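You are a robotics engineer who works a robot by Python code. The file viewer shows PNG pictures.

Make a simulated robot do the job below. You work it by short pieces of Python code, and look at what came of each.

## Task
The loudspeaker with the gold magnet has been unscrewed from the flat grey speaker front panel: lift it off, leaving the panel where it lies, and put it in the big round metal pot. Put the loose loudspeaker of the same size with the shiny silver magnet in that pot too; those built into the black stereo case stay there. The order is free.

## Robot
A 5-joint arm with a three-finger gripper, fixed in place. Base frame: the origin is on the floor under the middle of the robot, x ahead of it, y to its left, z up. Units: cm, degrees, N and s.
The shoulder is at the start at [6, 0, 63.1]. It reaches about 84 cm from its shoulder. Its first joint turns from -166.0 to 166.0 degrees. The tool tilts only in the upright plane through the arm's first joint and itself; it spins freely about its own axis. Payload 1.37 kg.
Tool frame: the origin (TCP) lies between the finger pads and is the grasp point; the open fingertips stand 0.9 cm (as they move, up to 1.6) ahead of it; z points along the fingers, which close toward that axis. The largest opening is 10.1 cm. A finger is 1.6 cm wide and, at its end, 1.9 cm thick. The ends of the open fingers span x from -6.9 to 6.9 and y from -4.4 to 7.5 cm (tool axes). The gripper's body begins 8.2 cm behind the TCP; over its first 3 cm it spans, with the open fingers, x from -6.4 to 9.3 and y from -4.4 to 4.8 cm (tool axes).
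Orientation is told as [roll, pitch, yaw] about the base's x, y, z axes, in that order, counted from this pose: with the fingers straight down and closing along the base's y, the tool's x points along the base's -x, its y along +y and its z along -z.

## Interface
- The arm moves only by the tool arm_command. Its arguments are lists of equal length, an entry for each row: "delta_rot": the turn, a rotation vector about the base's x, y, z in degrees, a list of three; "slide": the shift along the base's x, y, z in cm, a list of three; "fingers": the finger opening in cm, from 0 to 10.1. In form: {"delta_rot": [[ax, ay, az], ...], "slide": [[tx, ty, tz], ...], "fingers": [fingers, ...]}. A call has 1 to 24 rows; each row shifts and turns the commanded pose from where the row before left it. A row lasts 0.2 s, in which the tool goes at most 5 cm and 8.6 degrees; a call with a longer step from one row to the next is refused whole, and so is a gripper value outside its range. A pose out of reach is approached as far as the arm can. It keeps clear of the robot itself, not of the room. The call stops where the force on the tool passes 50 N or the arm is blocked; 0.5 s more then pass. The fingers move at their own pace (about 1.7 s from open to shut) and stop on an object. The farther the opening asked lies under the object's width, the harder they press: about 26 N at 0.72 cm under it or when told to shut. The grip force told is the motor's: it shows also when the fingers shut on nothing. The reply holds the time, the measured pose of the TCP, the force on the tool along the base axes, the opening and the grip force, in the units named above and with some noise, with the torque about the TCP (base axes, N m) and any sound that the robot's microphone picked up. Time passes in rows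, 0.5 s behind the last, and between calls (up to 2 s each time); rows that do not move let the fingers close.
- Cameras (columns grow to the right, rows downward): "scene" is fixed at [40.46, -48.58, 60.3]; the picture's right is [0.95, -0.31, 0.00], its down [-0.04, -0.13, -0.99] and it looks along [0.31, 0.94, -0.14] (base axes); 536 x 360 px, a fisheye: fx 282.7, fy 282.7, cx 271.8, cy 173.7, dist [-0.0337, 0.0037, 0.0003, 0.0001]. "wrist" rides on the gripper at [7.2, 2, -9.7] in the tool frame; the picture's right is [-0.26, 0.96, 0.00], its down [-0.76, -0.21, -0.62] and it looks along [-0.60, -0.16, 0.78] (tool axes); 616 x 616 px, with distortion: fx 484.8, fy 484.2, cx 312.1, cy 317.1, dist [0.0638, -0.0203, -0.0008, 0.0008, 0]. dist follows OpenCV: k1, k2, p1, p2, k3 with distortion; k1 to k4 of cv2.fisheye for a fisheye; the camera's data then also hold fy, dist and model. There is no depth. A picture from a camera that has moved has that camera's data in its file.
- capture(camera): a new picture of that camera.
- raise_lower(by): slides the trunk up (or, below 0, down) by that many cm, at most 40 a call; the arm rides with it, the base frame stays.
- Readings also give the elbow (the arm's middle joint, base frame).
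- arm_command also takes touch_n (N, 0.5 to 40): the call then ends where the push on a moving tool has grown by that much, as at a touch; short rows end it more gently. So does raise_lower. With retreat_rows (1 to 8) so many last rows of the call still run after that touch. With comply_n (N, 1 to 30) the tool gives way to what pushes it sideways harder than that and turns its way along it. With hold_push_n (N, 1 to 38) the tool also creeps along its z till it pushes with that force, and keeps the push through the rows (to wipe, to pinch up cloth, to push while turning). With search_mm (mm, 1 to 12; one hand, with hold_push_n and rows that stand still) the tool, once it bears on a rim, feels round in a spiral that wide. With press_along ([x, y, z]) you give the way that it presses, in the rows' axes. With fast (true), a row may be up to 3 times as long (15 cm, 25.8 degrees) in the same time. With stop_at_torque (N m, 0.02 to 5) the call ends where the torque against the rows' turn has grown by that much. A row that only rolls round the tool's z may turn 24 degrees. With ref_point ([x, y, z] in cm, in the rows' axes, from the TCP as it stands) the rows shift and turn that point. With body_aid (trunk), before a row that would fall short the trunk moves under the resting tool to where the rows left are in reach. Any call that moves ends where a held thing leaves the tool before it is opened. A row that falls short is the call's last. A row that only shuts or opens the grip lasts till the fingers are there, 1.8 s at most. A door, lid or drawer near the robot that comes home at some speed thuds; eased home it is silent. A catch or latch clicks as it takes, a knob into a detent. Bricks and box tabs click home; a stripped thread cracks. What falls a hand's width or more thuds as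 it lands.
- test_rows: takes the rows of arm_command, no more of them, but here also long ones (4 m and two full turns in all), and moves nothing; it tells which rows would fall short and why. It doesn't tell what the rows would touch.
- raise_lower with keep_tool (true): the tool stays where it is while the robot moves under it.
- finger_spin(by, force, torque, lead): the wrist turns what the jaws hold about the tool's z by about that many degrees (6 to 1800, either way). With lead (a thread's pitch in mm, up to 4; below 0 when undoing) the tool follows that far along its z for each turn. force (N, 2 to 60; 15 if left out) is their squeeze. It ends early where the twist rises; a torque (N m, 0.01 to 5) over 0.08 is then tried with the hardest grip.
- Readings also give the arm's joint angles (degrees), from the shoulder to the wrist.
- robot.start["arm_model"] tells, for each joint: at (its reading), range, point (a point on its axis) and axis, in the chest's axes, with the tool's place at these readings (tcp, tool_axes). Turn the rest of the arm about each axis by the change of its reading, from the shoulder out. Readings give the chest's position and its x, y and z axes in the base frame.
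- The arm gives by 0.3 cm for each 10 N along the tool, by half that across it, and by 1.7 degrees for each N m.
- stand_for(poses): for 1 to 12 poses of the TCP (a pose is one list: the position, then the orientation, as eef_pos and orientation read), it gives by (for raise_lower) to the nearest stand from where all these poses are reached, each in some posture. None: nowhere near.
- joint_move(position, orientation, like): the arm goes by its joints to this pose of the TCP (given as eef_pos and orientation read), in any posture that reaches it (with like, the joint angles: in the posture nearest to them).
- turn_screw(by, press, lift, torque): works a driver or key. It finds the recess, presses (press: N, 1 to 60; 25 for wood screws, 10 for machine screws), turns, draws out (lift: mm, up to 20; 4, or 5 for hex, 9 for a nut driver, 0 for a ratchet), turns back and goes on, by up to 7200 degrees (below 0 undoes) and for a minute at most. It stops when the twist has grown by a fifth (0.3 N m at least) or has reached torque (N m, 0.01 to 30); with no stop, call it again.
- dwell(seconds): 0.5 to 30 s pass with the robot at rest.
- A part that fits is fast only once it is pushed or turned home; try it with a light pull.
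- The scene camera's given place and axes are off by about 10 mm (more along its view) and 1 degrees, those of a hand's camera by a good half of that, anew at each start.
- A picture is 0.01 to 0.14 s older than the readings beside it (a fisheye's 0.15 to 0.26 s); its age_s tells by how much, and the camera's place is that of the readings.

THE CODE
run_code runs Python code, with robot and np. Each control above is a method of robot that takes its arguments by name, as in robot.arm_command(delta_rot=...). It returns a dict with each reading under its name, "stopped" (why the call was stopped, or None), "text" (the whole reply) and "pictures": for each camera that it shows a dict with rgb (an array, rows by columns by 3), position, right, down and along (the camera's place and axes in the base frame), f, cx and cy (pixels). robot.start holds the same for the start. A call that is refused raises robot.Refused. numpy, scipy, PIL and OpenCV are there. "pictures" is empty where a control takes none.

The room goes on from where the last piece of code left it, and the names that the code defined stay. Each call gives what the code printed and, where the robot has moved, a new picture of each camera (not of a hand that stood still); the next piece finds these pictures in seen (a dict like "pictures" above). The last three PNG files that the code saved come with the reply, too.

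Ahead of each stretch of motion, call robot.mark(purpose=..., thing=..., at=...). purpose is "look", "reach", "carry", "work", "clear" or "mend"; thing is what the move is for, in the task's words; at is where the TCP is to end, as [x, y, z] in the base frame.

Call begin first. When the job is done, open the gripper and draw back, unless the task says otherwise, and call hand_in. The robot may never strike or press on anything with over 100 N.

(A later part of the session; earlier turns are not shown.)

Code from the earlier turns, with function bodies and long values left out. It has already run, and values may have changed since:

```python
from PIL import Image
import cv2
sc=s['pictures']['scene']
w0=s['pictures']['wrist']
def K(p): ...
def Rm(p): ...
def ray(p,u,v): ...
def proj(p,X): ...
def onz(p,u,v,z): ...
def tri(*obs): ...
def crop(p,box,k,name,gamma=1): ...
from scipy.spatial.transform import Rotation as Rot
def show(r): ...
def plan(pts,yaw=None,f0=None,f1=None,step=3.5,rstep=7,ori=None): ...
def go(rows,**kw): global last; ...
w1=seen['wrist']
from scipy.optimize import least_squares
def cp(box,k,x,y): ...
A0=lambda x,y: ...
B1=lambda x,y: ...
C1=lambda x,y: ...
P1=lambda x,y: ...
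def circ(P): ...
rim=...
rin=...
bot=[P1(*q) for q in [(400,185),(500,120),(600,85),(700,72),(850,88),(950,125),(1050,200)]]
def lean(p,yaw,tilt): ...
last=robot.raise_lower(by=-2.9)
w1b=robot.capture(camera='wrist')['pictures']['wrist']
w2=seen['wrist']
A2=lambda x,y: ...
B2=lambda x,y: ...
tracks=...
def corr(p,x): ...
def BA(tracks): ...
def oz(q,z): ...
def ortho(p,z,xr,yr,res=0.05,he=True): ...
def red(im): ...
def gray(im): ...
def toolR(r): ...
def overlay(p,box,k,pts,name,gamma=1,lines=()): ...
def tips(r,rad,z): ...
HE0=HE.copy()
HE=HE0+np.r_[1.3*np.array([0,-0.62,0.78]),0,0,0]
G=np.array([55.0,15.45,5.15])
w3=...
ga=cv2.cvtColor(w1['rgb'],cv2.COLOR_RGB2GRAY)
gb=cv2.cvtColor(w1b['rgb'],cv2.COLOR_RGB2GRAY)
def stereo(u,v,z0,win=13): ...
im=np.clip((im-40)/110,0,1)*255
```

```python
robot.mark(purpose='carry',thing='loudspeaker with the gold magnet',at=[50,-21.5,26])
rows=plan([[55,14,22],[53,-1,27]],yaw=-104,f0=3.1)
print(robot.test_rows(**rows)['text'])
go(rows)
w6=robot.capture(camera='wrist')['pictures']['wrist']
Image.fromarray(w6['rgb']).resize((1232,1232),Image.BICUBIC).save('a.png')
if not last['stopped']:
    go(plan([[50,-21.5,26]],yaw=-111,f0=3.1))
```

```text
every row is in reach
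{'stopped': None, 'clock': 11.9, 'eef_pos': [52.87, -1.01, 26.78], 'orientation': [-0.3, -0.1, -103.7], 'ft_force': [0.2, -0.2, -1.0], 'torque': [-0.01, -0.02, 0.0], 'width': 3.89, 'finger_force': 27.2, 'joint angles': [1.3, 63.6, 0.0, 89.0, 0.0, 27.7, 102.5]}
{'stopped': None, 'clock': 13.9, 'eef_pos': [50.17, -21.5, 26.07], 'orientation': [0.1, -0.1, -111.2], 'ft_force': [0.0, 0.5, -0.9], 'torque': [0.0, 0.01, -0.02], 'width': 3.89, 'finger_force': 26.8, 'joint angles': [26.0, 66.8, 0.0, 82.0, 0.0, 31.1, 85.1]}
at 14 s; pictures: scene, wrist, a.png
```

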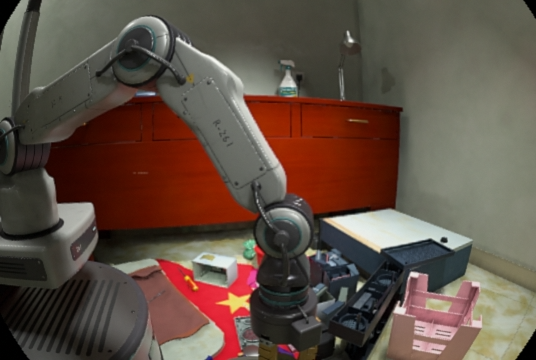

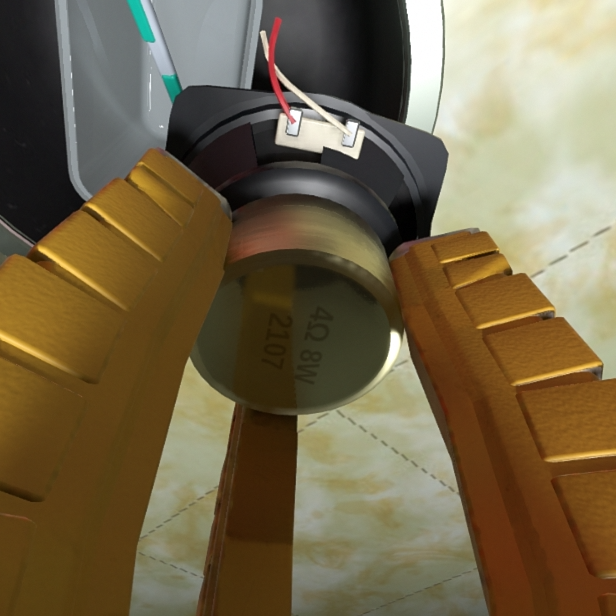

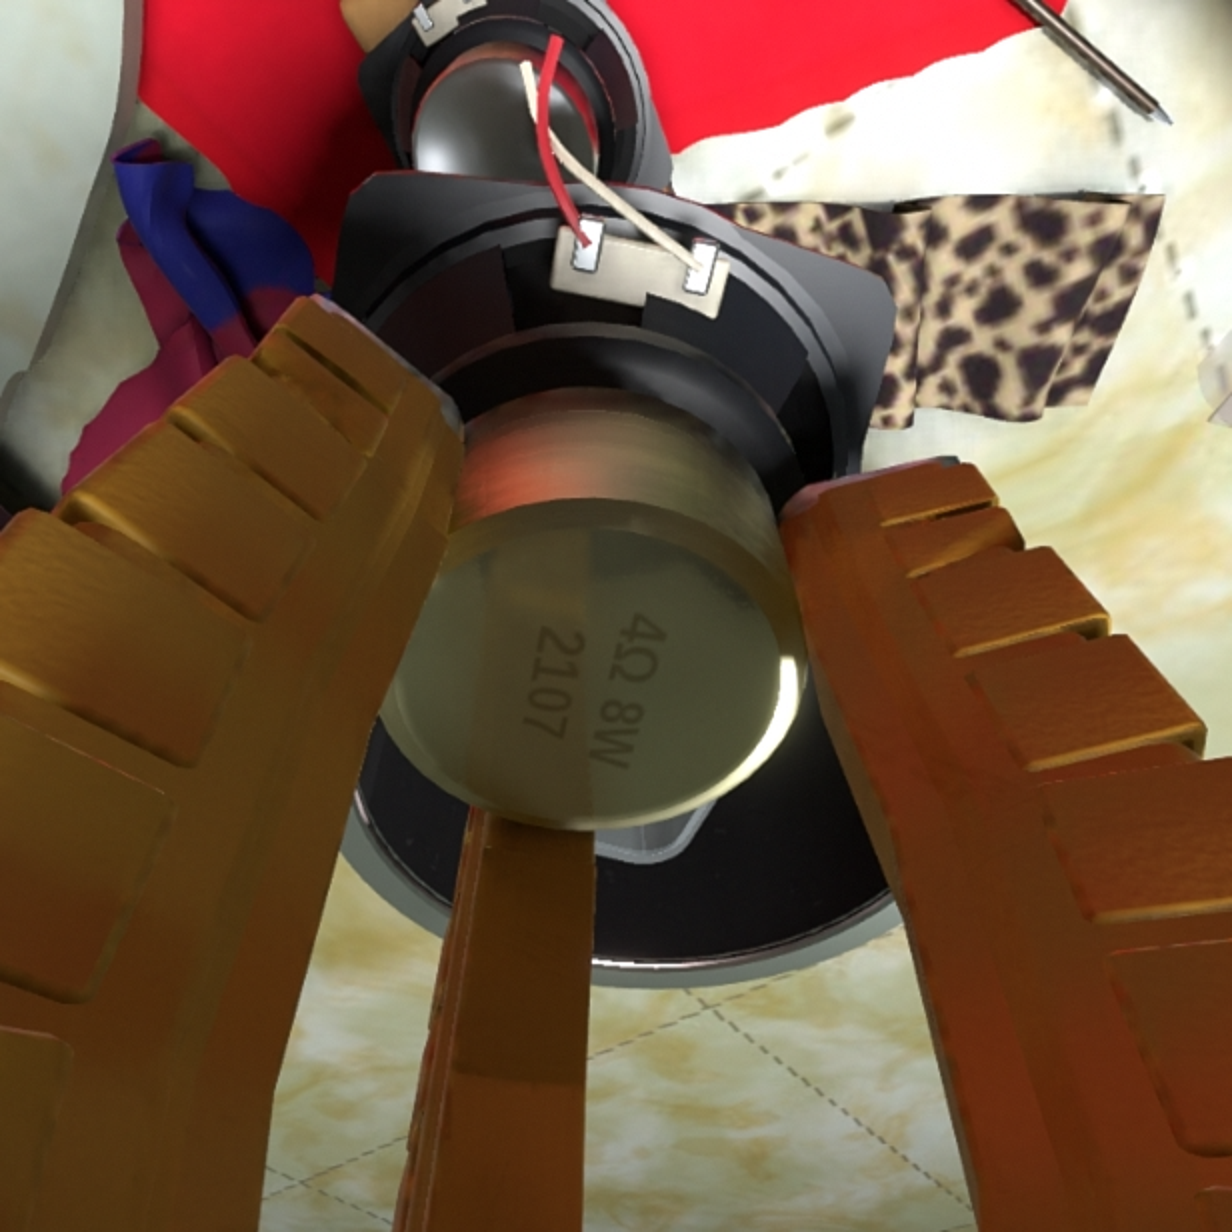

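```python
w7=seen['wrist']; r7=last
avg=np.mean([robot.capture(camera='wrist')['pictures']['wrist']['rgb'].astype(float) for _ in range(6)],0)
w7a=dict(w7);w7a['rgb']=avg
crop(w7a,(0,0,480,280),3,'a.png',0.45)
for nm,z in (('b.png',12),('c.png',10)):
    ims=[ortho(p,z,(32,60),(-32,-4),0.05) for p in (w1,w6,w7)]
    ims=[((i/255.)**0.6*255).astype(np.uint8) for i in ims]
    Image.fromarray(np.vstack([np.hstack(ims),np.hstack([ims[0]//2+ims[1]//2,ims[0]//2+ims[2]//2,ims[1]//2+ims[2]//2])])).save(nm)
```

```text
at 14 s; pictures: a.png, b.png, c.png
```

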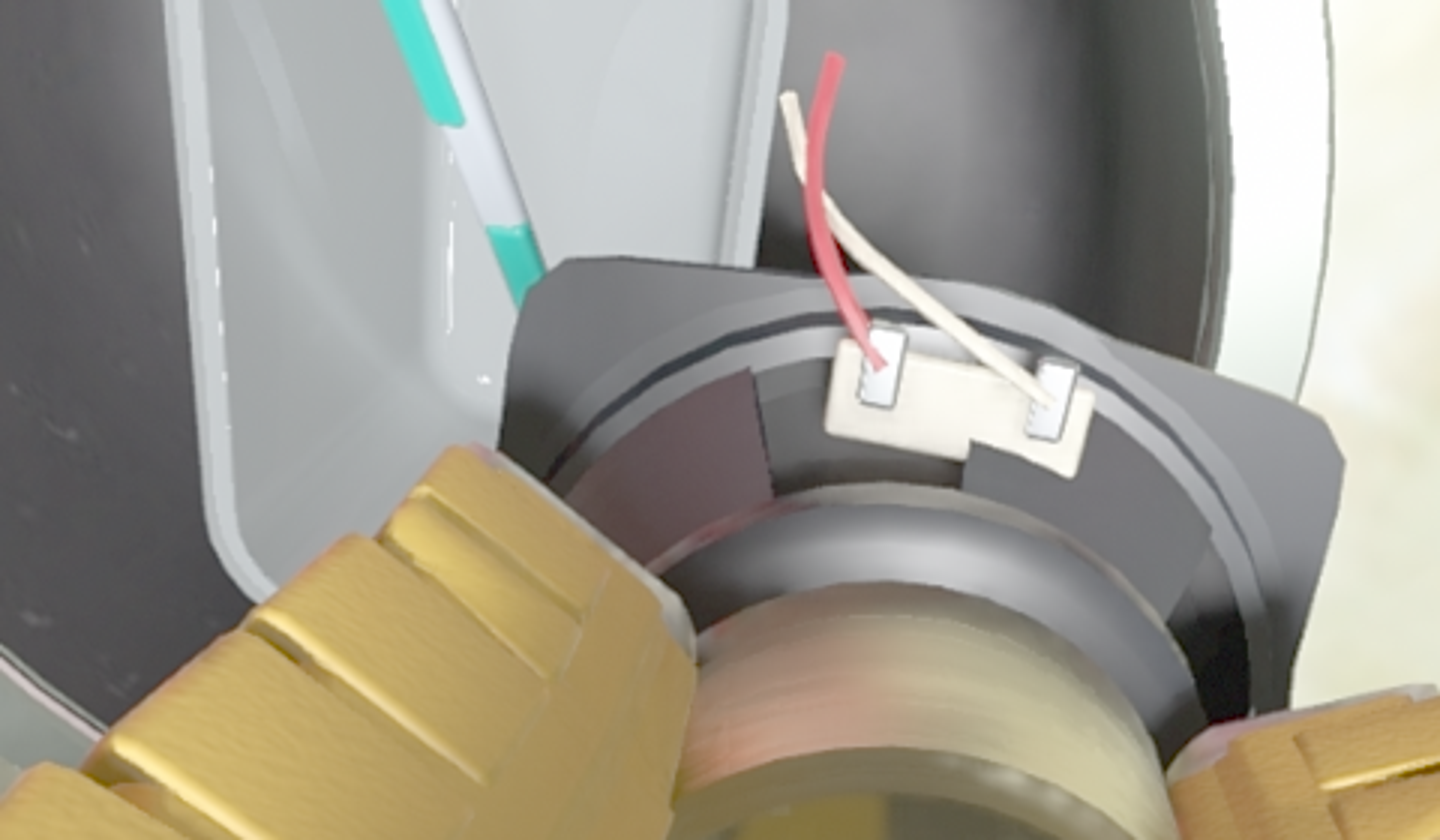

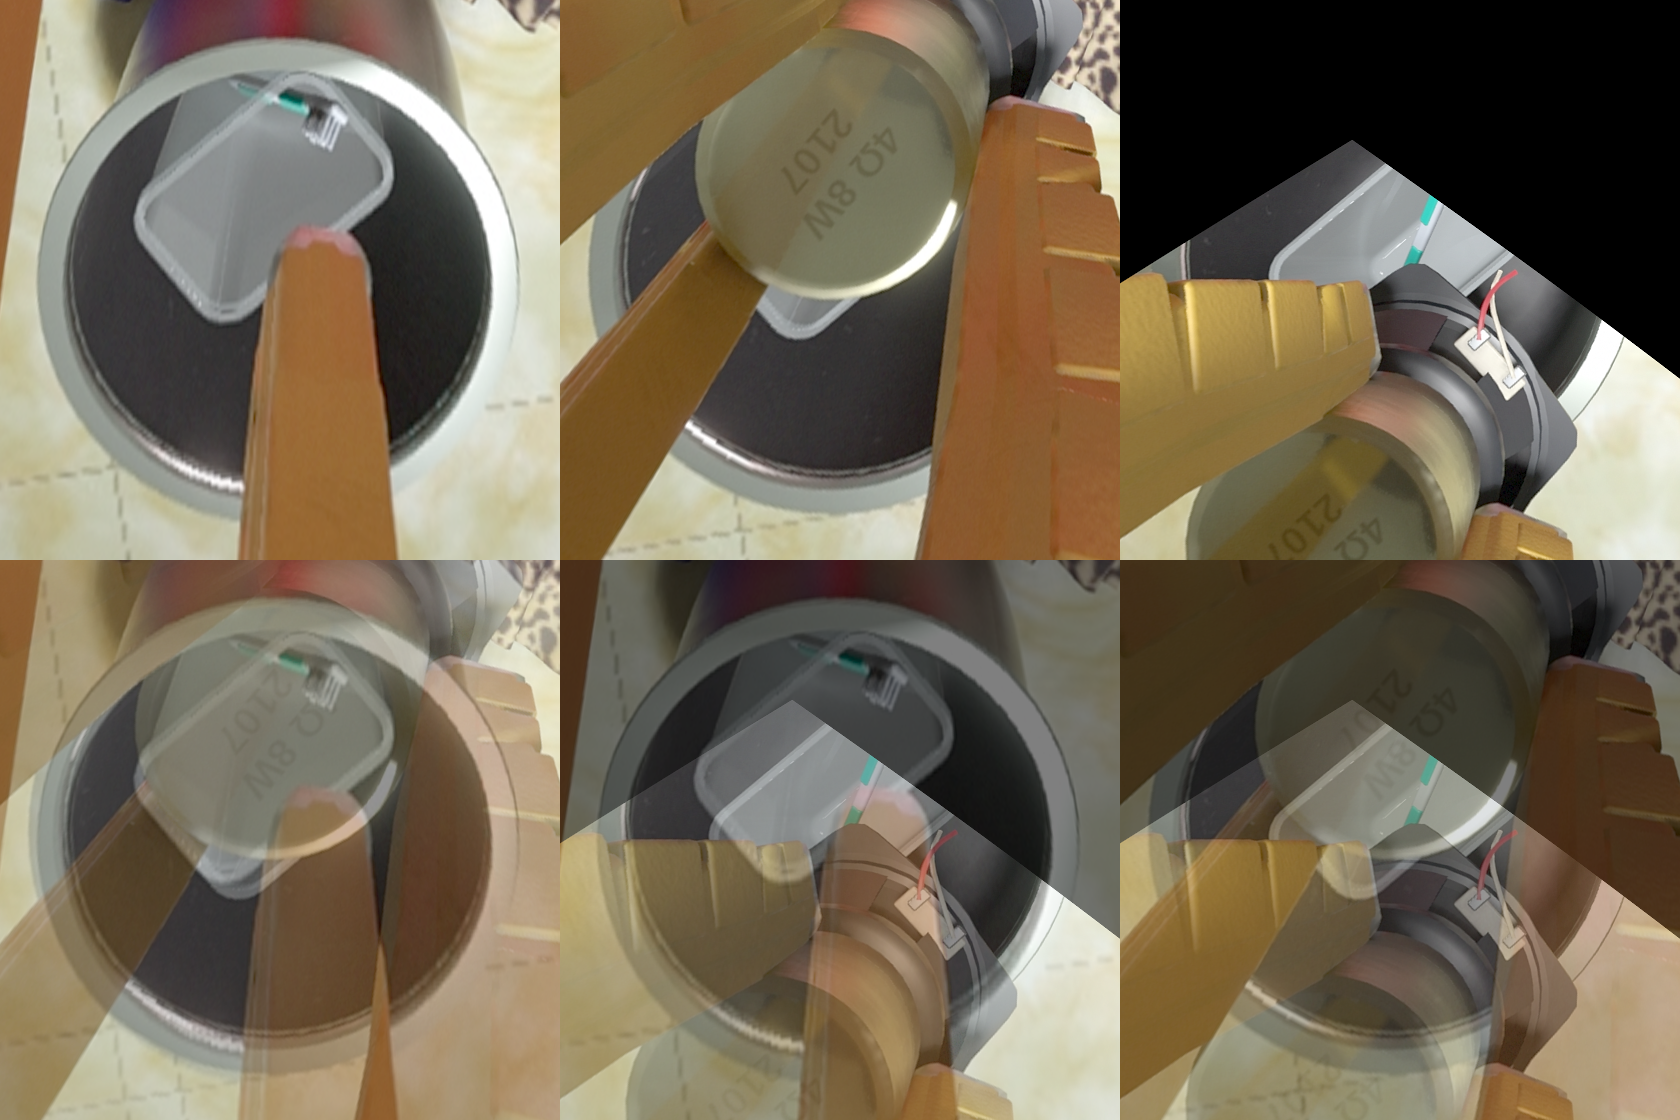

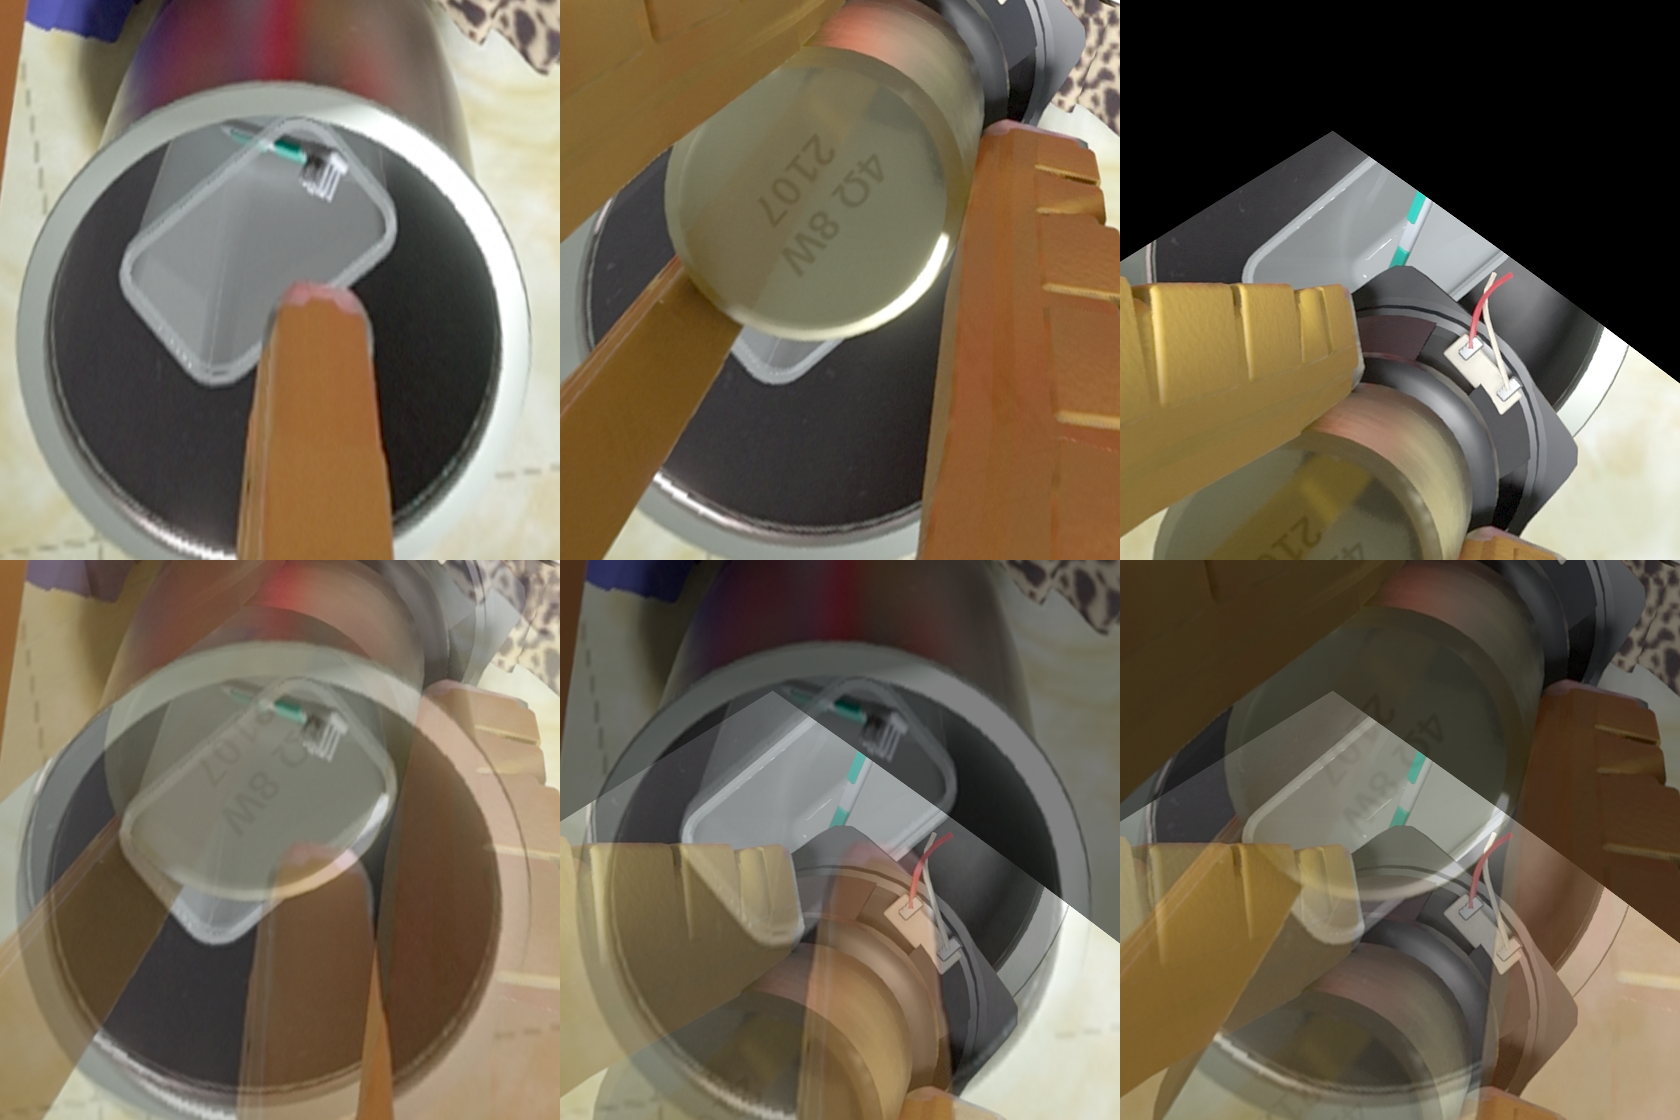

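```python
A7=lambda x,y:(w7,)+cp((0,0),3,x,y)
A6=lambda x,y:(w6,)+cp((0,0),2,x,y)
ro=rim+[A7(1326,0),A7(1335,120),A7(1325,280),A7(1298,398),A6(345,855),A6(400,910),A6(600,987),A6(700,988),A6(800,968),A6(890,932)]
ri=[A7(1195,0),A7(1208,120),A7(1206,260),A7(1196,355),A7(0,645),A7(105,725),A6(360,790),A6(445,895),A6(600,957),A6(700,955),A6(800,932),A6(885,890),P1(145,725),P1(350,990),P1(570,1068),P1(930,1045),P1(1190,820)]
for z in (11.5,12,12.25,12.5): print(z,circ([oz(q,z) for q in ro]),circ([oz(q,z) for q in ri]))
PC=circ([oz(q,12.2) for q in ro])[0][:2]
sil=[P1(*q) for q in [(222,478),(245,410),(275,350),(310,295),(350,240),(400,185),(500,120),(600,85),(700,72),(850,88),(950,125),(1050,200),(1115,275),(1160,370),(1185,480),(1195,590)]]
for z in (0,0.5,1,2,3,4,6,8,10):
    d=[np.linalg.norm(oz(q,z)[:2]-PC) for q in sil];print('wall',z,np.round([min(d[:8]),min(d[8:])],2))
ang=np.radians(42);eL=np.array([np.cos(ang),np.sin(ang)]);eS=np.array([np.sin(ang),-np.cos(ang)])
loc=lambda X:np.round([(X[:2]-PC)@eL,(X[:2]-PC)@eS],2)
print('tub NW',[loc(oz(A7(*q),9.9)) for q in [(165,0),(185,280),(203,500)]],[loc(oz(P1(*q),9.9)) for q in [(350,632),(660,475)]])
print('tub SE',[loc(oz(A7(*q),9.9)) for q in [(789,20),(755,260)]],[loc(oz(P1(*q),9.9)) for q in [(630,842),(950,712)]],loc(oz(A6(712,810),9.9)))
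print('tub SW',[loc(oz(P1(*q),9.9)) for q in [(330,738),(480,845)]],'NE',[loc(oz(P1(*q),9.9)) for q in [(860,510),(965,605)]])
print('tub bottom',[loc(oz(A7(*q),0.5)) for q in [(425,150),(425,350),(455,150),(450,330),(485,395),(490,420)]],[loc(oz(P1(*q),0.5)) for q in [(590,530),(620,555),(700,560)]])
W3=lambda x,y:(w3,x,y)
print('frame',tri(B1(355,284),A2(345,93),A0(985,255)),tri(B1(855,400),A2(1135,270)))
for dz in (4.3,4.6): 
    F=[oz(A7(*q),r7['eef_pos'][2]-dz)-r7['eef_pos'] for q in [(570,257),(528,290),(500,440),(1320,415),(1345,462),(1293,690),(950,280)]]
    print(dz,[np.round([f[:2]@eL,f[:2]@eS],2).tolist() for f in F])
mg=[(w7,)+q for q in [(300,250),(403,335),(300,415),(190,345),(370,275),(230,265)]]
for dz in (0.5,0.7,0.9): print(circ([oz(q,r7['eef_pos'][2]+dz)-r7['eef_pos'] for q in mg]))
Image.fromarray(w3['rgb']).resize((1232,1232),Image.BICUBIC).save('b.png')
crop(seen['scene'],(230,260,350,360),10,'a.png',0.6)
```

```text
11.5 (array([ 45.54, -18.48,  12.14]), np.float64(0.8)) (array([ 45.49, -17.94,  10.51]), np.float64(0.67))
12 (array([ 45.72, -17.81,  11.98]), np.float64(0.5)) (array([ 45.74, -17.37,  10.34]), np.float64(0.54))
12.25 (array([ 45.81, -17.48,  11.9 ]), np.float64(0.34)) (array([ 45.87, -17.08,  10.26]), np.float64(0.46))
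12.5 (array([ 45.9 , -17.15,  11.83]), np.float64(0.18)) (array([ 46.  , -16.79,  10.18]), np.float64(0.39))
wall 0 [8.96 9.02]
wall 0.5 [9.25 9.39]
wall 1 [9.5  9.68]
wall 2 [ 9.78 10.12]
wall 3 [10.   10.32]
wall 4 [10.18 10.52]
wall 6 [10.36 10.72]
wall 8 [10.32 10.68]
wall 10 [10.78 11.15]
tub NW [array([ 2.83, -5.2 ]), array([-0.85, -5.38]), array([-4.4, -5.5])] [array([-3.81, -5.82]), array([ 4.3 , -5.74])]
tub SE [array([4.46, 3.25]), array([1.32, 3.16])] [array([-4.12,  2.85]), array([4.36, 3.27])] [-2.71  2.88]
tub SW [array([-6.66, -3.6 ]), array([-6.83,  1.02])] NE [array([ 6.77, -2.75]), array([6.7 , 0.69])]
tub bottom [array([-0.43, -4.23]), array([-4.38, -4.31]), array([-0.29, -3.64]), array([-3.83, -3.78]), array([-5.07, -3.02]), array([-5.61, -2.91])] [array([-6.63,  1.99]), array([-6.67,  3.15]), array([-5.15,  4.48])]
frame (array([51.67, 19.21,  2.62]), [0.24, 0.35, 0.59]) (array([56.5 , 20.07,  9.07]), [0.01, 0.01])
4.3 [[3.38, -3.4], [3.07, -3.72], [1.81, -3.92], [3.44, 2.9], [3.1, 3.26], [0.93, 3.61], [3.85, -0.41]]
4.6 [[3.3, -3.45], [2.98, -3.78], [1.69, -3.99], [3.36, 3.0], [3.01, 3.37], [0.79, 3.72], [3.78, -0.39]]
(array([-0.06,  0.05,  2.31]), np.float64(0.03))
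(array([0.05, 0.19, 2.25]), np.float64(0.03))
(array([0.16, 0.33, 2.19]), np.float64(0.03))
at 14 s; pictures: b.png, a.png
```

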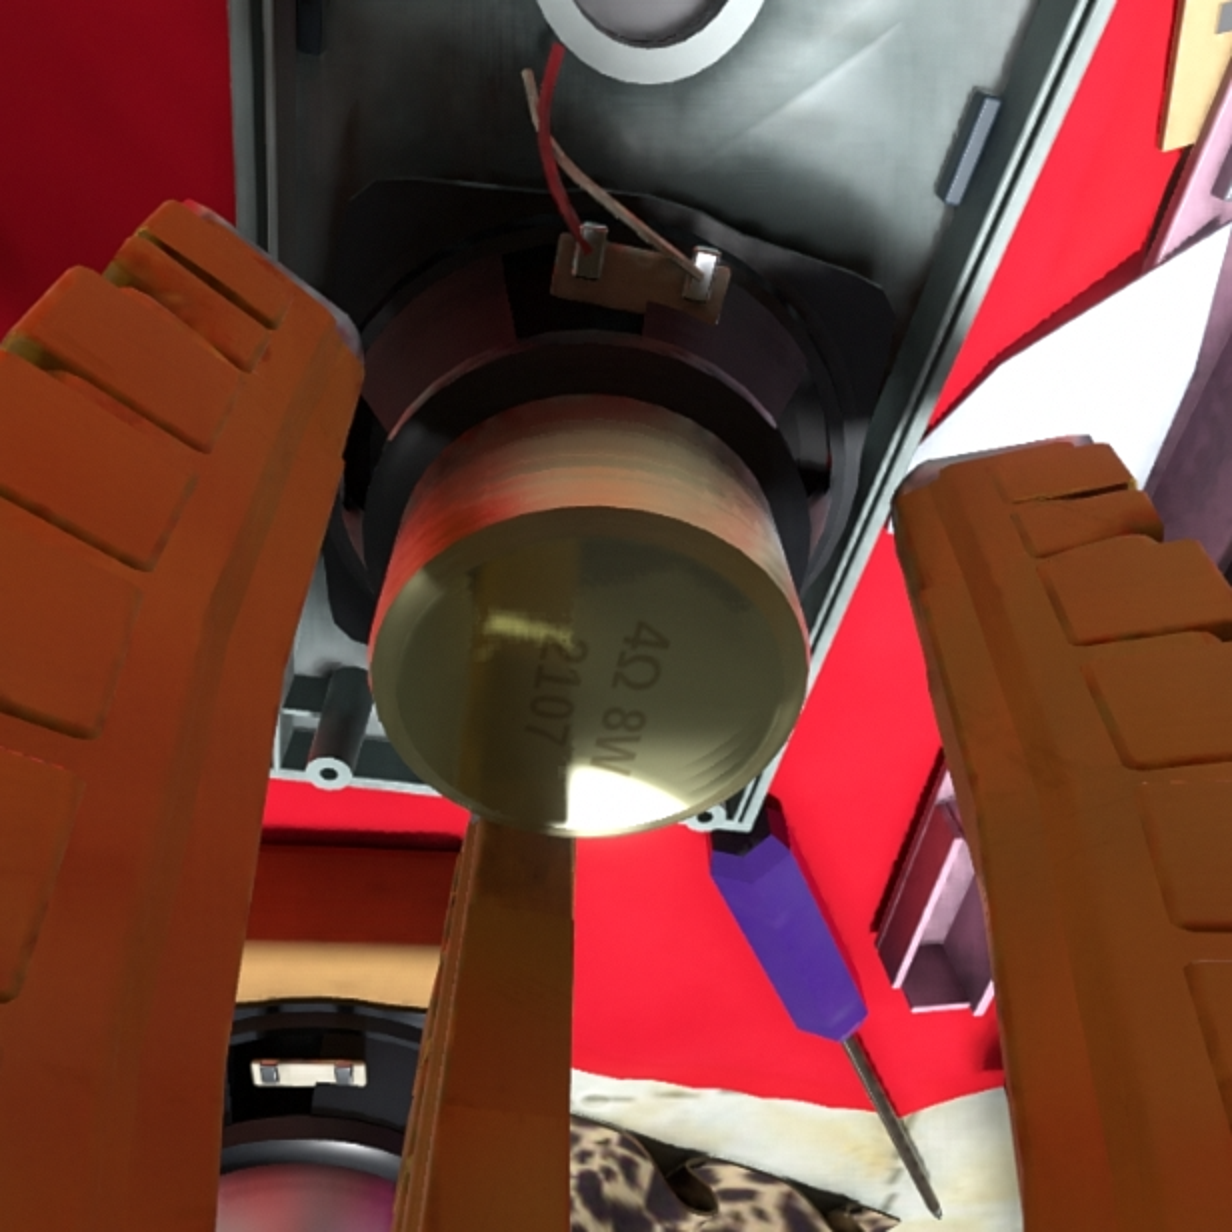

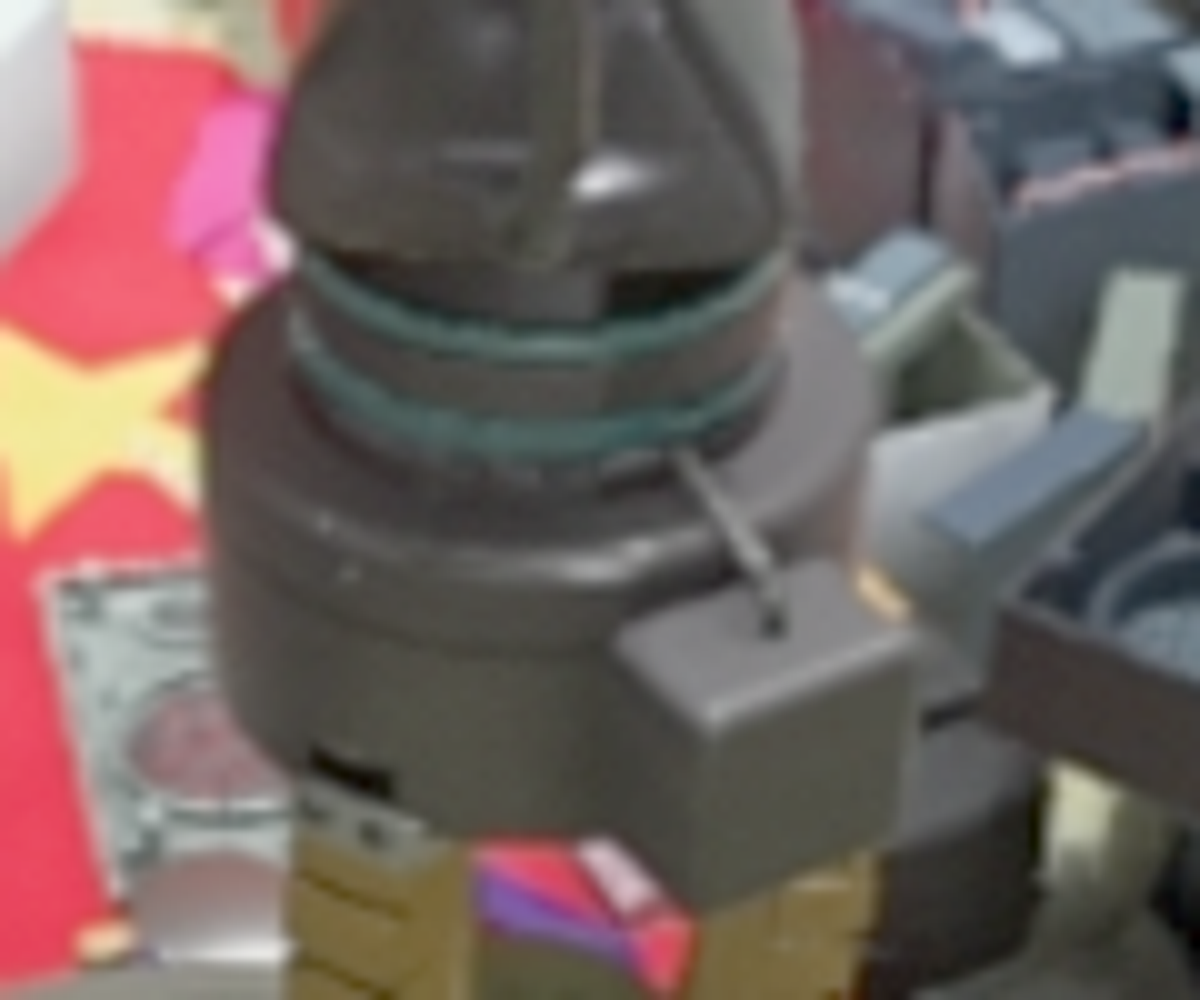

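```python
for q in [(w1,151,518),A6(700,1003),(w7,336,410),(w7,135,547),A6(300,1183),(w1,403,511),A6(1170,122)]: print(oz(q,0).round(2))
ims=[ortho(p,0,(20,60),(-70,-30),0.07) for p in (w1,w6,w7)]
Image.fromarray(np.hstack(ims)).save('a.png')
tr=dict(tracks); tr['tip']=tracks['tip']+[A6(1170,122)]
tr['post1']=tracks['post1']+[(w3,)+cp((0,0),2,329,773)]
tr['post2']=tracks['post2']+[(w3,)+cp((0,0),2,706,817)]
tr['tS1']=tracks['tS1']+[A6(421,18)]
tr['tile']=[(w1,)+cp((90,310),5,300,1040),A6(700,1003),(w7,336,410)]
names=list(tr)
def f(x):
    r=[x[:3]/np.array([.6,.6,1.2]),x[3:6]/0.6]
    for i,n in enumerate(names):
        for p,u,v in tr[n]: r.append((proj(corr(p,x),x[6+3*i:9+3*i])[0]-[u,v])/1.5)
    r.append([x[-1]/0.05]);return np.concatenate(r)
rr=least_squares(f,np.r_[HE,np.concatenate([tri(*tr[n])[0] for n in names])],loss='soft_l1')
print(HE.round(2),rr.x[:6].round(2),rr.fun.std());print({n:rr.x[6+3*i:9+3*i].round(2).tolist() for i,n in enumerate(names)});print(rr.fun[6:].round(1))
```

```text
[ 33.27 -49.31   0.  ]
[ 32.72 -48.27   0.  ]
[ 33.13 -49.62   0.  ]
[ -5.71 -56.36   0.  ]
[ -6.66 -55.71   0.  ]
[ 72.09 -42.99   0.  ]
[68.35 -9.33  0.  ]
[ 0.2  -0.36  1.34  0.28  0.33 -0.08] [0.28 0.35 0.47 0.28 0.22 0.12] 0.5238585901110493
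{'post1': [51.36, 10.6, 3.8], 'post2': [57.52, 9.97, 3.77], 'post3': [58.76, 22.3, 3.69], 'c1': [49.69, 8.98, 2.43], 'c2': [58.93, 8.12, 2.46], 'tip': [68.03, -9.0, 2.25], 'gold': [55.06, 15.44, 6.95], 'tS1': [50.25, 4.57, 5.51], 'tS2': [51.61, 4.42, 5.35], 'rail': [64.65, 3.73, 3.35], 'paper': [63.16, 13.86, 1.85], 'paper2': [60.41, 14.03, 0.43], 'tile': [32.35, -50.64, 0.0]}
[ 0.1 -0.1 -0.2  0.1 -0.3 -0.2  0.3  0.2  0.3 -0.4 -0.1  0.1 -0.4  0.
  0.4  0.1 -0.1 -0.   0.  -0.  -0.3  0.3 -0.2  0.   0.1 -0.2 -0.2  0.2
 -0.1 -0.   0.1 -0.1  0.3  0.2  0.5 -0.  -0.7  0.   0.1  0.   0.3 -0.1
 -0.3 -0.2  0.1  0.2  0.3  0.7 -0.5 -0.2 -0.8 -0.1  0.9 -0.2 -0.1  0.4
 -0.3  0.2  0.1 -0.2  0.6 -0.1  0.4  0.4 -0.4  0.  -0.1 -0.3 -0.3 -0.5
  0.3  0.3  0.  -0.  -0.   0.  -0.5 -1.2  3.8  0.9 -0.4 -0.2  0. ]
at 14 s; pictures: a.png
```

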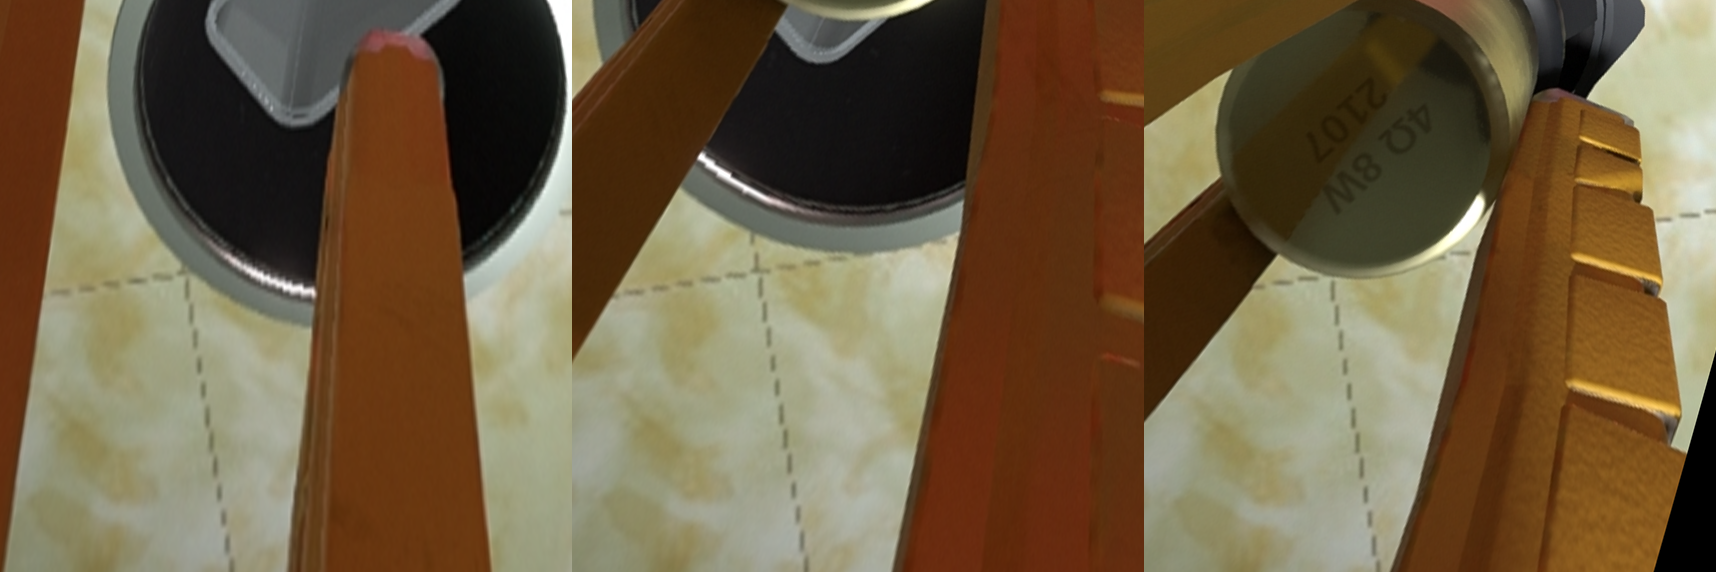

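```python
views=[w0,w1,w2,w3,w6,w7]
vid={id(v):i for i,v in enumerate(views)}
tr['dash']=[(w1,*proj(corr(w1,HE0),[58.5,-5.3,1.47])[0]),(w2,*proj(corr(w2,HE0),[58.5,-5.3,1.47])[0])]
tr['dashb']=[(w1,*proj(corr(w1,HE0),[62,-4,1.55])[0]),(w0,*proj(corr(w0,HE0),[62,-4,1.55])[0])]
names=list(tr)
tubE={'NW':[A7(165,0),A7(185,280),A7(203,500),P1(350,636),P1(660,478)],'SE':[A7(789,20),A7(755,260),P1(630,842),P1(950,712),A6(712,812)],'SW':[P1(330,738),P1(480,845),A6(600,853)],'NE':[P1(860,510),P1(965,605)]}
nv=len(views)
def unpack(x): return x[:6],x[6:6+6*nv].reshape(nv,6),x[6+6*nv:10+6*nv],x[10+6*nv:16+6*nv],x[16+6*nv:].reshape(-1,3)
def f(x):
    he,pv,pot,tb,P=unpack(x)
    V=[corr(v,he+pv[i]) for i,v in enumerate(views)]
    O=lambda q,z:onz(V[vid[id(q[0])]],q[1],q[2],z)[:2]
    r=[he[:3]/np.array([.6,.6,1.2]),he[3:]/0.6,(pv/np.array([.06,.06,.06,.12,.12,.12])).ravel()]
    for i,n in enumerate(names):
        for p,u,v in tr[n]: r.append((proj(V[vid[id(p)]],P[i])[0]-[u,v])/0.8)
        if n in('tile','dash','dashb'): r.append([P[i,2]/0.1])
    r.append([(np.linalg.norm(O(q,pot[2])-pot[:2])-pot[3])/0.1 for q in ro])
    a=np.radians(tb[3]);l=np.array([np.cos(a),np.sin(a)]);s_=np.array([np.sin(a),-np.cos(a)])
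    for k,e,h in (('NW',-s_,tb[5]),('SE',s_,tb[5]),('SW',-l,tb[4]),('NE',l,tb[4])):
        r.append([((O(q,tb[2])-tb[:2])@e-h)/0.1 for q in tubE[k]])
    return np.concatenate(r)
rr=least_squares(f,np.r_[HE,np.zeros(6*nv),46,-17,12.5,11.8,45,-16.5,10,42,6.7,4.4,np.concatenate([tri(*tr[n])[0] for n in names])],loss='soft_l1')
he,pv,pot,tb,P=unpack(rr.x);sd=unpack(np.sqrt(np.diag(np.linalg.inv(rr.jac.T@rr.jac))))
print(he.round(2),sd[0].round(2),rr.fun.std());print(pv.round(2));print('pot',pot.round(2),sd[2].round(2),'tub',tb.round(2),sd[3].round(2));print({n:P[i].round(2).tolist() for i,n in enumerate(names)})
V=[corr(v,he+pv[i]) for i,v in enumerate(views)]
O=lambda q,z:onz(V[vid[id(q[0])]],q[1],q[2],z)
PC=pot[:2].copy();ang=np.radians(tb[3]);eL=np.array([np.cos(ang),np.sin(ang)]);eS=np.array([np.sin(ang),-np.cos(ang)])
print('tub centre',loc(tb[:2]))
for z in (pot[2]-.3,pot[2]-.6):print('inner',[round(np.linalg.norm(O(q,z)[:2]-PC),2) for q in ri])
for z in (0,0.5,1,2,3,4,6,8):
    d=[np.linalg.norm(O(q,z)[:2]-PC) for q in sil];print('wall',z,np.round([min(d[:8]),min(d[8:])],2))
print('tub bottom',[loc(O(A7(*q),0.5)) for q in [(425,150),(425,350),(455,150),(450,330),(485,395),(490,420)]])
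```

```text
[ 0.18 -0.09  1.2   0.44  0.23  0.14] [0.2  0.25 0.25 0.17 0.27 0.31] 0.7469628392708817
[[ 0.01  0.01  0.   -0.01  0.03 -0.05]
 [-0.02  0.01 -0.04 -0.03  0.04 -0.06]
 [-0.01  0.    0.01  0.05 -0.04  0.06]
 [ 0.01  0.   -0.01 -0.    0.01 -0.  ]
 [ 0.04 -0.01  0.04 -0.05  0.09  0.02]
 [-0.01 -0.01 -0.    0.07 -0.13  0.03]]
pot [ 45.86 -17.    12.87  11.76] [0.21 0.29 0.25 0.08] tub [ 44.76 -16.82   9.94  40.32   6.74   4.32] [0.21 0.23 0.25 0.83 0.07 0.05]
{'post1': [51.3, 10.57, 2.96], 'post2': [57.43, 9.97, 2.97], 'post3': [58.64, 22.29, 2.89], 'c1': [49.61, 8.97, 1.59], 'c2': [58.83, 8.12, 1.63], 'tip': [68.02, -9.1, 1.24], 'gold': [54.97, 15.41, 6.13], 'tS1': [50.18, 4.52, 4.6], 'tS2': [51.52, 4.43, 4.5], 'rail': [64.52, 3.75, 2.51], 'paper': [63.05, 13.84, 1.03], 'paper2': [60.23, 14.09, -0.15], 'tile': [32.75, -49.51, -0.04], 'dash': [58.47, -5.72, 0.02], 'dashb': [62.11, -4.39, 0.03]}
tub centre [-0.72 -0.85]
inner [np.float64(10.29), np.float64(10.21), np.float64(10.14), np.float64(10.14), np.float64(10.25), np.float64(10.17), np.float64(10.31), np.float64(10.07), np.float64(10.29), np.float64(10.03), np.float64(9.99), np.float64(10.13), np.float64(10.21), np.float64(10.32), np.float64(10.64), np.float64(10.3), np.float64(10.15)]
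inner [np.float64(10.32), np.float64(10.25), np.float64(10.18), np.float64(10.19), np.float64(10.5), np.float64(10.42), np.float64(10.44), np.float64(10.38), np.float64(10.73), np.float64(10.48), np.float64(10.4), np.float64(10.47), np.float64(10.31), np.float64(10.78), np.float64(11.19), np.float64(10.76), np.float64(10.22)]
wall 0 [8.36 8.3 ]
wall 0.5 [8.71 8.7 ]
wall 1 [9.06 9.  ]
wall 2 [9.58 9.55]
wall 3 [9.83 9.89]
wall 4 [10.04 10.11]
wall 6 [10.35 10.3 ]
wall 8 [10.3  10.35]
tub bottom [array([-0.97, -4.  ]), array([-4.95, -3.99]), array([-0.82, -3.41]), array([-4.39, -3.46]), array([-5.61, -2.67]), array([-6.15, -2.55])]
at 14 s; pictures: none, as the robot has not moved
```

```python
HE=he.copy()
A3=lambda x,y:(w3,)+cp((0,0),2,x,y)
T=lambda *qs:tri(*[(V[vid[id(q[0])]],q[1],q[2]) for q in qs])
print('frame corners',T(B1(355,284),A2(345,93),A3(378,180),A0(1005,275)),T(B1(852,398),A2(1135,270),A3(880,290)),T(B1(872,435),A2(1165,320),A3(893,318)))
print('silver frame',T(C1(272,360),B2(120,337),A0(278,303)),T(C1(848,422),B2(728,370),A0(408,515)),'block',T(C1(325,222),B2(165,197),A0(355,285)))
# model in the yaw-0 upright hand frame (z up), origin TCP
def rz(a): return Rot.from_euler('z',a,degrees=True)
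th=np.radians(np.arange(0,360,5))
def outline(h=3.5,rd=3.85,rc=4.72): return np.maximum(rd,np.minimum(rc,h/np.maximum(abs(np.cos(th)),abs(np.sin(th)))))
ring=lambda r,z:np.c_[r*np.cos(th),r*np.sin(th),np.full(len(th),z)]
def speaker(axis_deg,zb=-4.7):
    return rz(axis_deg).apply(np.vstack([ring(outline(),zb+.15),ring(outline(),zb+.45),ring(3.7,zb),ring(3.5,zb+1),ring(2.85,zb+2.6),ring(2.3,zb+4),ring(2.3,zb+5.5)]))
def hand(extra=0):
    P=[]
    for a in (90,210,330):
        for z in np.linspace(-1.5,8.2,14):
            r=4.15+(z+1.5)/9.7*0.55+extra*(8.2-z)/8.2
            for w in (-.8,.8): P.append(rz(a).apply([r,w,z]))
    P=np.vstack([P,ring(4.4,8.2),ring(4.4,10),[[-x,y,8.2] for x in np.linspace(5,9.3,8) for y in (0,2,4)],[[x,y,8.6] for x in (5,5.7,6.4) for y in (-1.5,1.5)]])
    return P
SP=speaker(42.5+111.2);HD=hand()
wz=[0,.3,.8,1.3,2.2,3.1,4,6,12.9];wr=[0,8.1,8.55,8.9,9.4,9.7,9.9,10.15,10.15]
prof=np.array([[0,.3]]+list(zip(wr[1:],wz[1:]))+[[11.8,12.9]])
def dpot(P):
    q=np.c_[np.linalg.norm(P[:,:2]-PC,axis=1),P[:,2]];d=np.full(len(q),99.)
    for a,b in zip(prof[:-1],prof[1:]):
        t=np.clip((q-a)@(b-a)/((b-a)@(b-a)),0,1);d=np.minimum(d,np.linalg.norm(q-a-t[:,None]*(b-a),axis=1))
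    out=(q[:,1]<12.9)&(q[:,0]>np.interp(q[:,1],wz,wr))|(q[:,1]<.3)
    return np.where(out,-d,d).min()
def push(P):  # how far the upright tub must shift to be clear
    L=(P[:,:2]-tb[:2])@eL;S=(P[:,:2]-tb[:2])@eS;m=(P[:,2]<10.0)&(abs(L)<6.3)
    if not m.any(): return -9
    hw=np.where(P[:,2]>9.5,4.32,3.25+0.68*P[:,2]/10)
    return (hw-S)[m].max()
def pose(L,S,zb,yaw,tilt):  # place of the middle of the speaker's face
    c=np.r_[PC+L*eL+S*eS,zb];R=lean(c,yaw,tilt);return c+R.apply([0,0,4.7]),R
def ev(*a,sp=None,hd=None):
    p,R=pose(*a);s_=R.apply(SP if sp is None else sp)+p;h=R.apply(HD if hd is None else hd)+p
    return np.round([dpot(s_),dpot(h),push(s_),push(h),s_[:,2].min()],2)
for tilt in (25,30,35,40):
    best=[]
    for yaw in range(-130,-70,6):
        for L in (-1,0,1,2,3):
            for S in np.arange(6,8.6,.25):
                p,R=pose(L,S,11,yaw,tilt);zb=11-((R.apply(SP)+p)[:,2].min()-9.1)
                e=ev(L,S,zb,yaw,tilt);best.append((round(min(e[0],-e[2]),2),yaw,L,S,round(zb,2),e.tolist()))
    best.sort(reverse=True);print(tilt,*best[:3],sep='\n   ')
```

```text
frame corners (array([52.18, 19.21,  2.06]), [0.12, 0.07, 0.12, 0.19]) (array([58.11, 18.7 ,  2.53]), [0.05, 0.04, 0.06]) (array([58.51, 18.29,  2.17]), [0.05, 0.04, 0.09])
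silver frame (array([47.75,  4.72,  3.77]), [0.09, 0.06, 0.04]) (array([54.04,  4.45,  3.48]), [0.03, 0.01, 0.04]) block (array([48.17,  6.04,  3.04]), [0.07, 0.04, 0.05])
25
   (np.float64(-0.34), -124, 0, np.float64(7.0), np.float64(10.92), [-0.34, 2.67, 0.19, -9.0, 9.1])
   (np.float64(-0.34), -130, 1, np.float64(7.0), np.float64(10.95), [-0.34, 2.61, 0.34, -9.0, 9.1])
   (np.float64(-0.34), -130, 0, np.float64(7.0), np.float64(10.95), [-0.34, 2.62, 0.33, -9.0, 9.1])
30
   (np.float64(-0.1), -124, 1, np.float64(7.0), np.float64(11.29), [-0.09, 3.28, 0.1, -9.0, 9.1])
   (np.float64(-0.11), -124, 2, np.float64(7.0), np.float64(11.3), [-0.11, 3.24, 0.1, -9.0, 9.1])
   (np.float64(-0.12), -118, 1, np.float64(7.0), np.float64(11.23), [-0.12, 3.14, 0.1, -9.0, 9.1])
35
   (np.float64(0.08), -130, 2, np.float64(7.25), np.float64(11.68), [0.08, 3.69, -0.19, -9.0, 9.1])
   (np.float64(0.06), -124, 2, np.float64(7.25), np.float64(11.65), [0.06, 3.76, -0.3, -9.0, 9.1])
   (np.float64(0.05), -124, 2, np.float64(7.0), np.float64(11.65), [0.22, 3.82, -0.05, -9.0, 9.1])
40
   (np.float64(0.36), -130, 2, np.float64(7.25), np.float64(12.01), [0.39, 4.22, -0.36, -9.0, 9.1])
   (np.float64(0.34), -130, 3, np.float64(7.25), np.float64(12.02), [0.34, 3.69, -0.35, -9.0, 9.1])
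   (np.float64(0.29), -124, 3, np.float64(7.25), np.float64(11.99), [0.29, 3.87, -0.5, -9.0, 9.1])
at 14 s; pictures: none, as the robot has not moved
```

```python
def grid(im,xr,yr,res):
    im=((im/255.)**0.55*255).astype(np.uint8)
    return im
def draw(im,P,xr,yr,res,col=(0,255,255)):
    cv2.polylines(im,[np.round(np.c_[(P[:,0]-xr[0])/res,(yr[1]-P[:,1])/res]).astype(np.int32)],True,col,1);return im
xr,yr,res=(50,60),(10.5,20.5),0.025
rowsim=[]
for z in (1.2,1.6,2.0):
    rowsim.append(np.hstack([draw(grid(ortho(V[i],z,xr,yr,res,he=False),xr,yr,res),rz(-5).apply(ring(outline(),0))+[55,15.42,0],xr,yr,res) for i in (0,1,2,3)]))
Image.fromarray(np.vstack(rowsim)).save('a.png')
xr,yr=(46,56),(-3.7,6.3);rowsim=[]
for z in (3.2,3.6,4.0):
    rowsim.append(np.hstack([draw(grid(ortho(V[i],z,xr,yr,res,he=False),xr,yr,res),ring(outline(),0)+[50.9,1.25,0],xr,yr,res) for i in (0,1,2,4)]))
Image.fromarray(np.vstack(rowsim)).save('b.png')
```

```text
at 14 s; pictures: a.png, b.png
```

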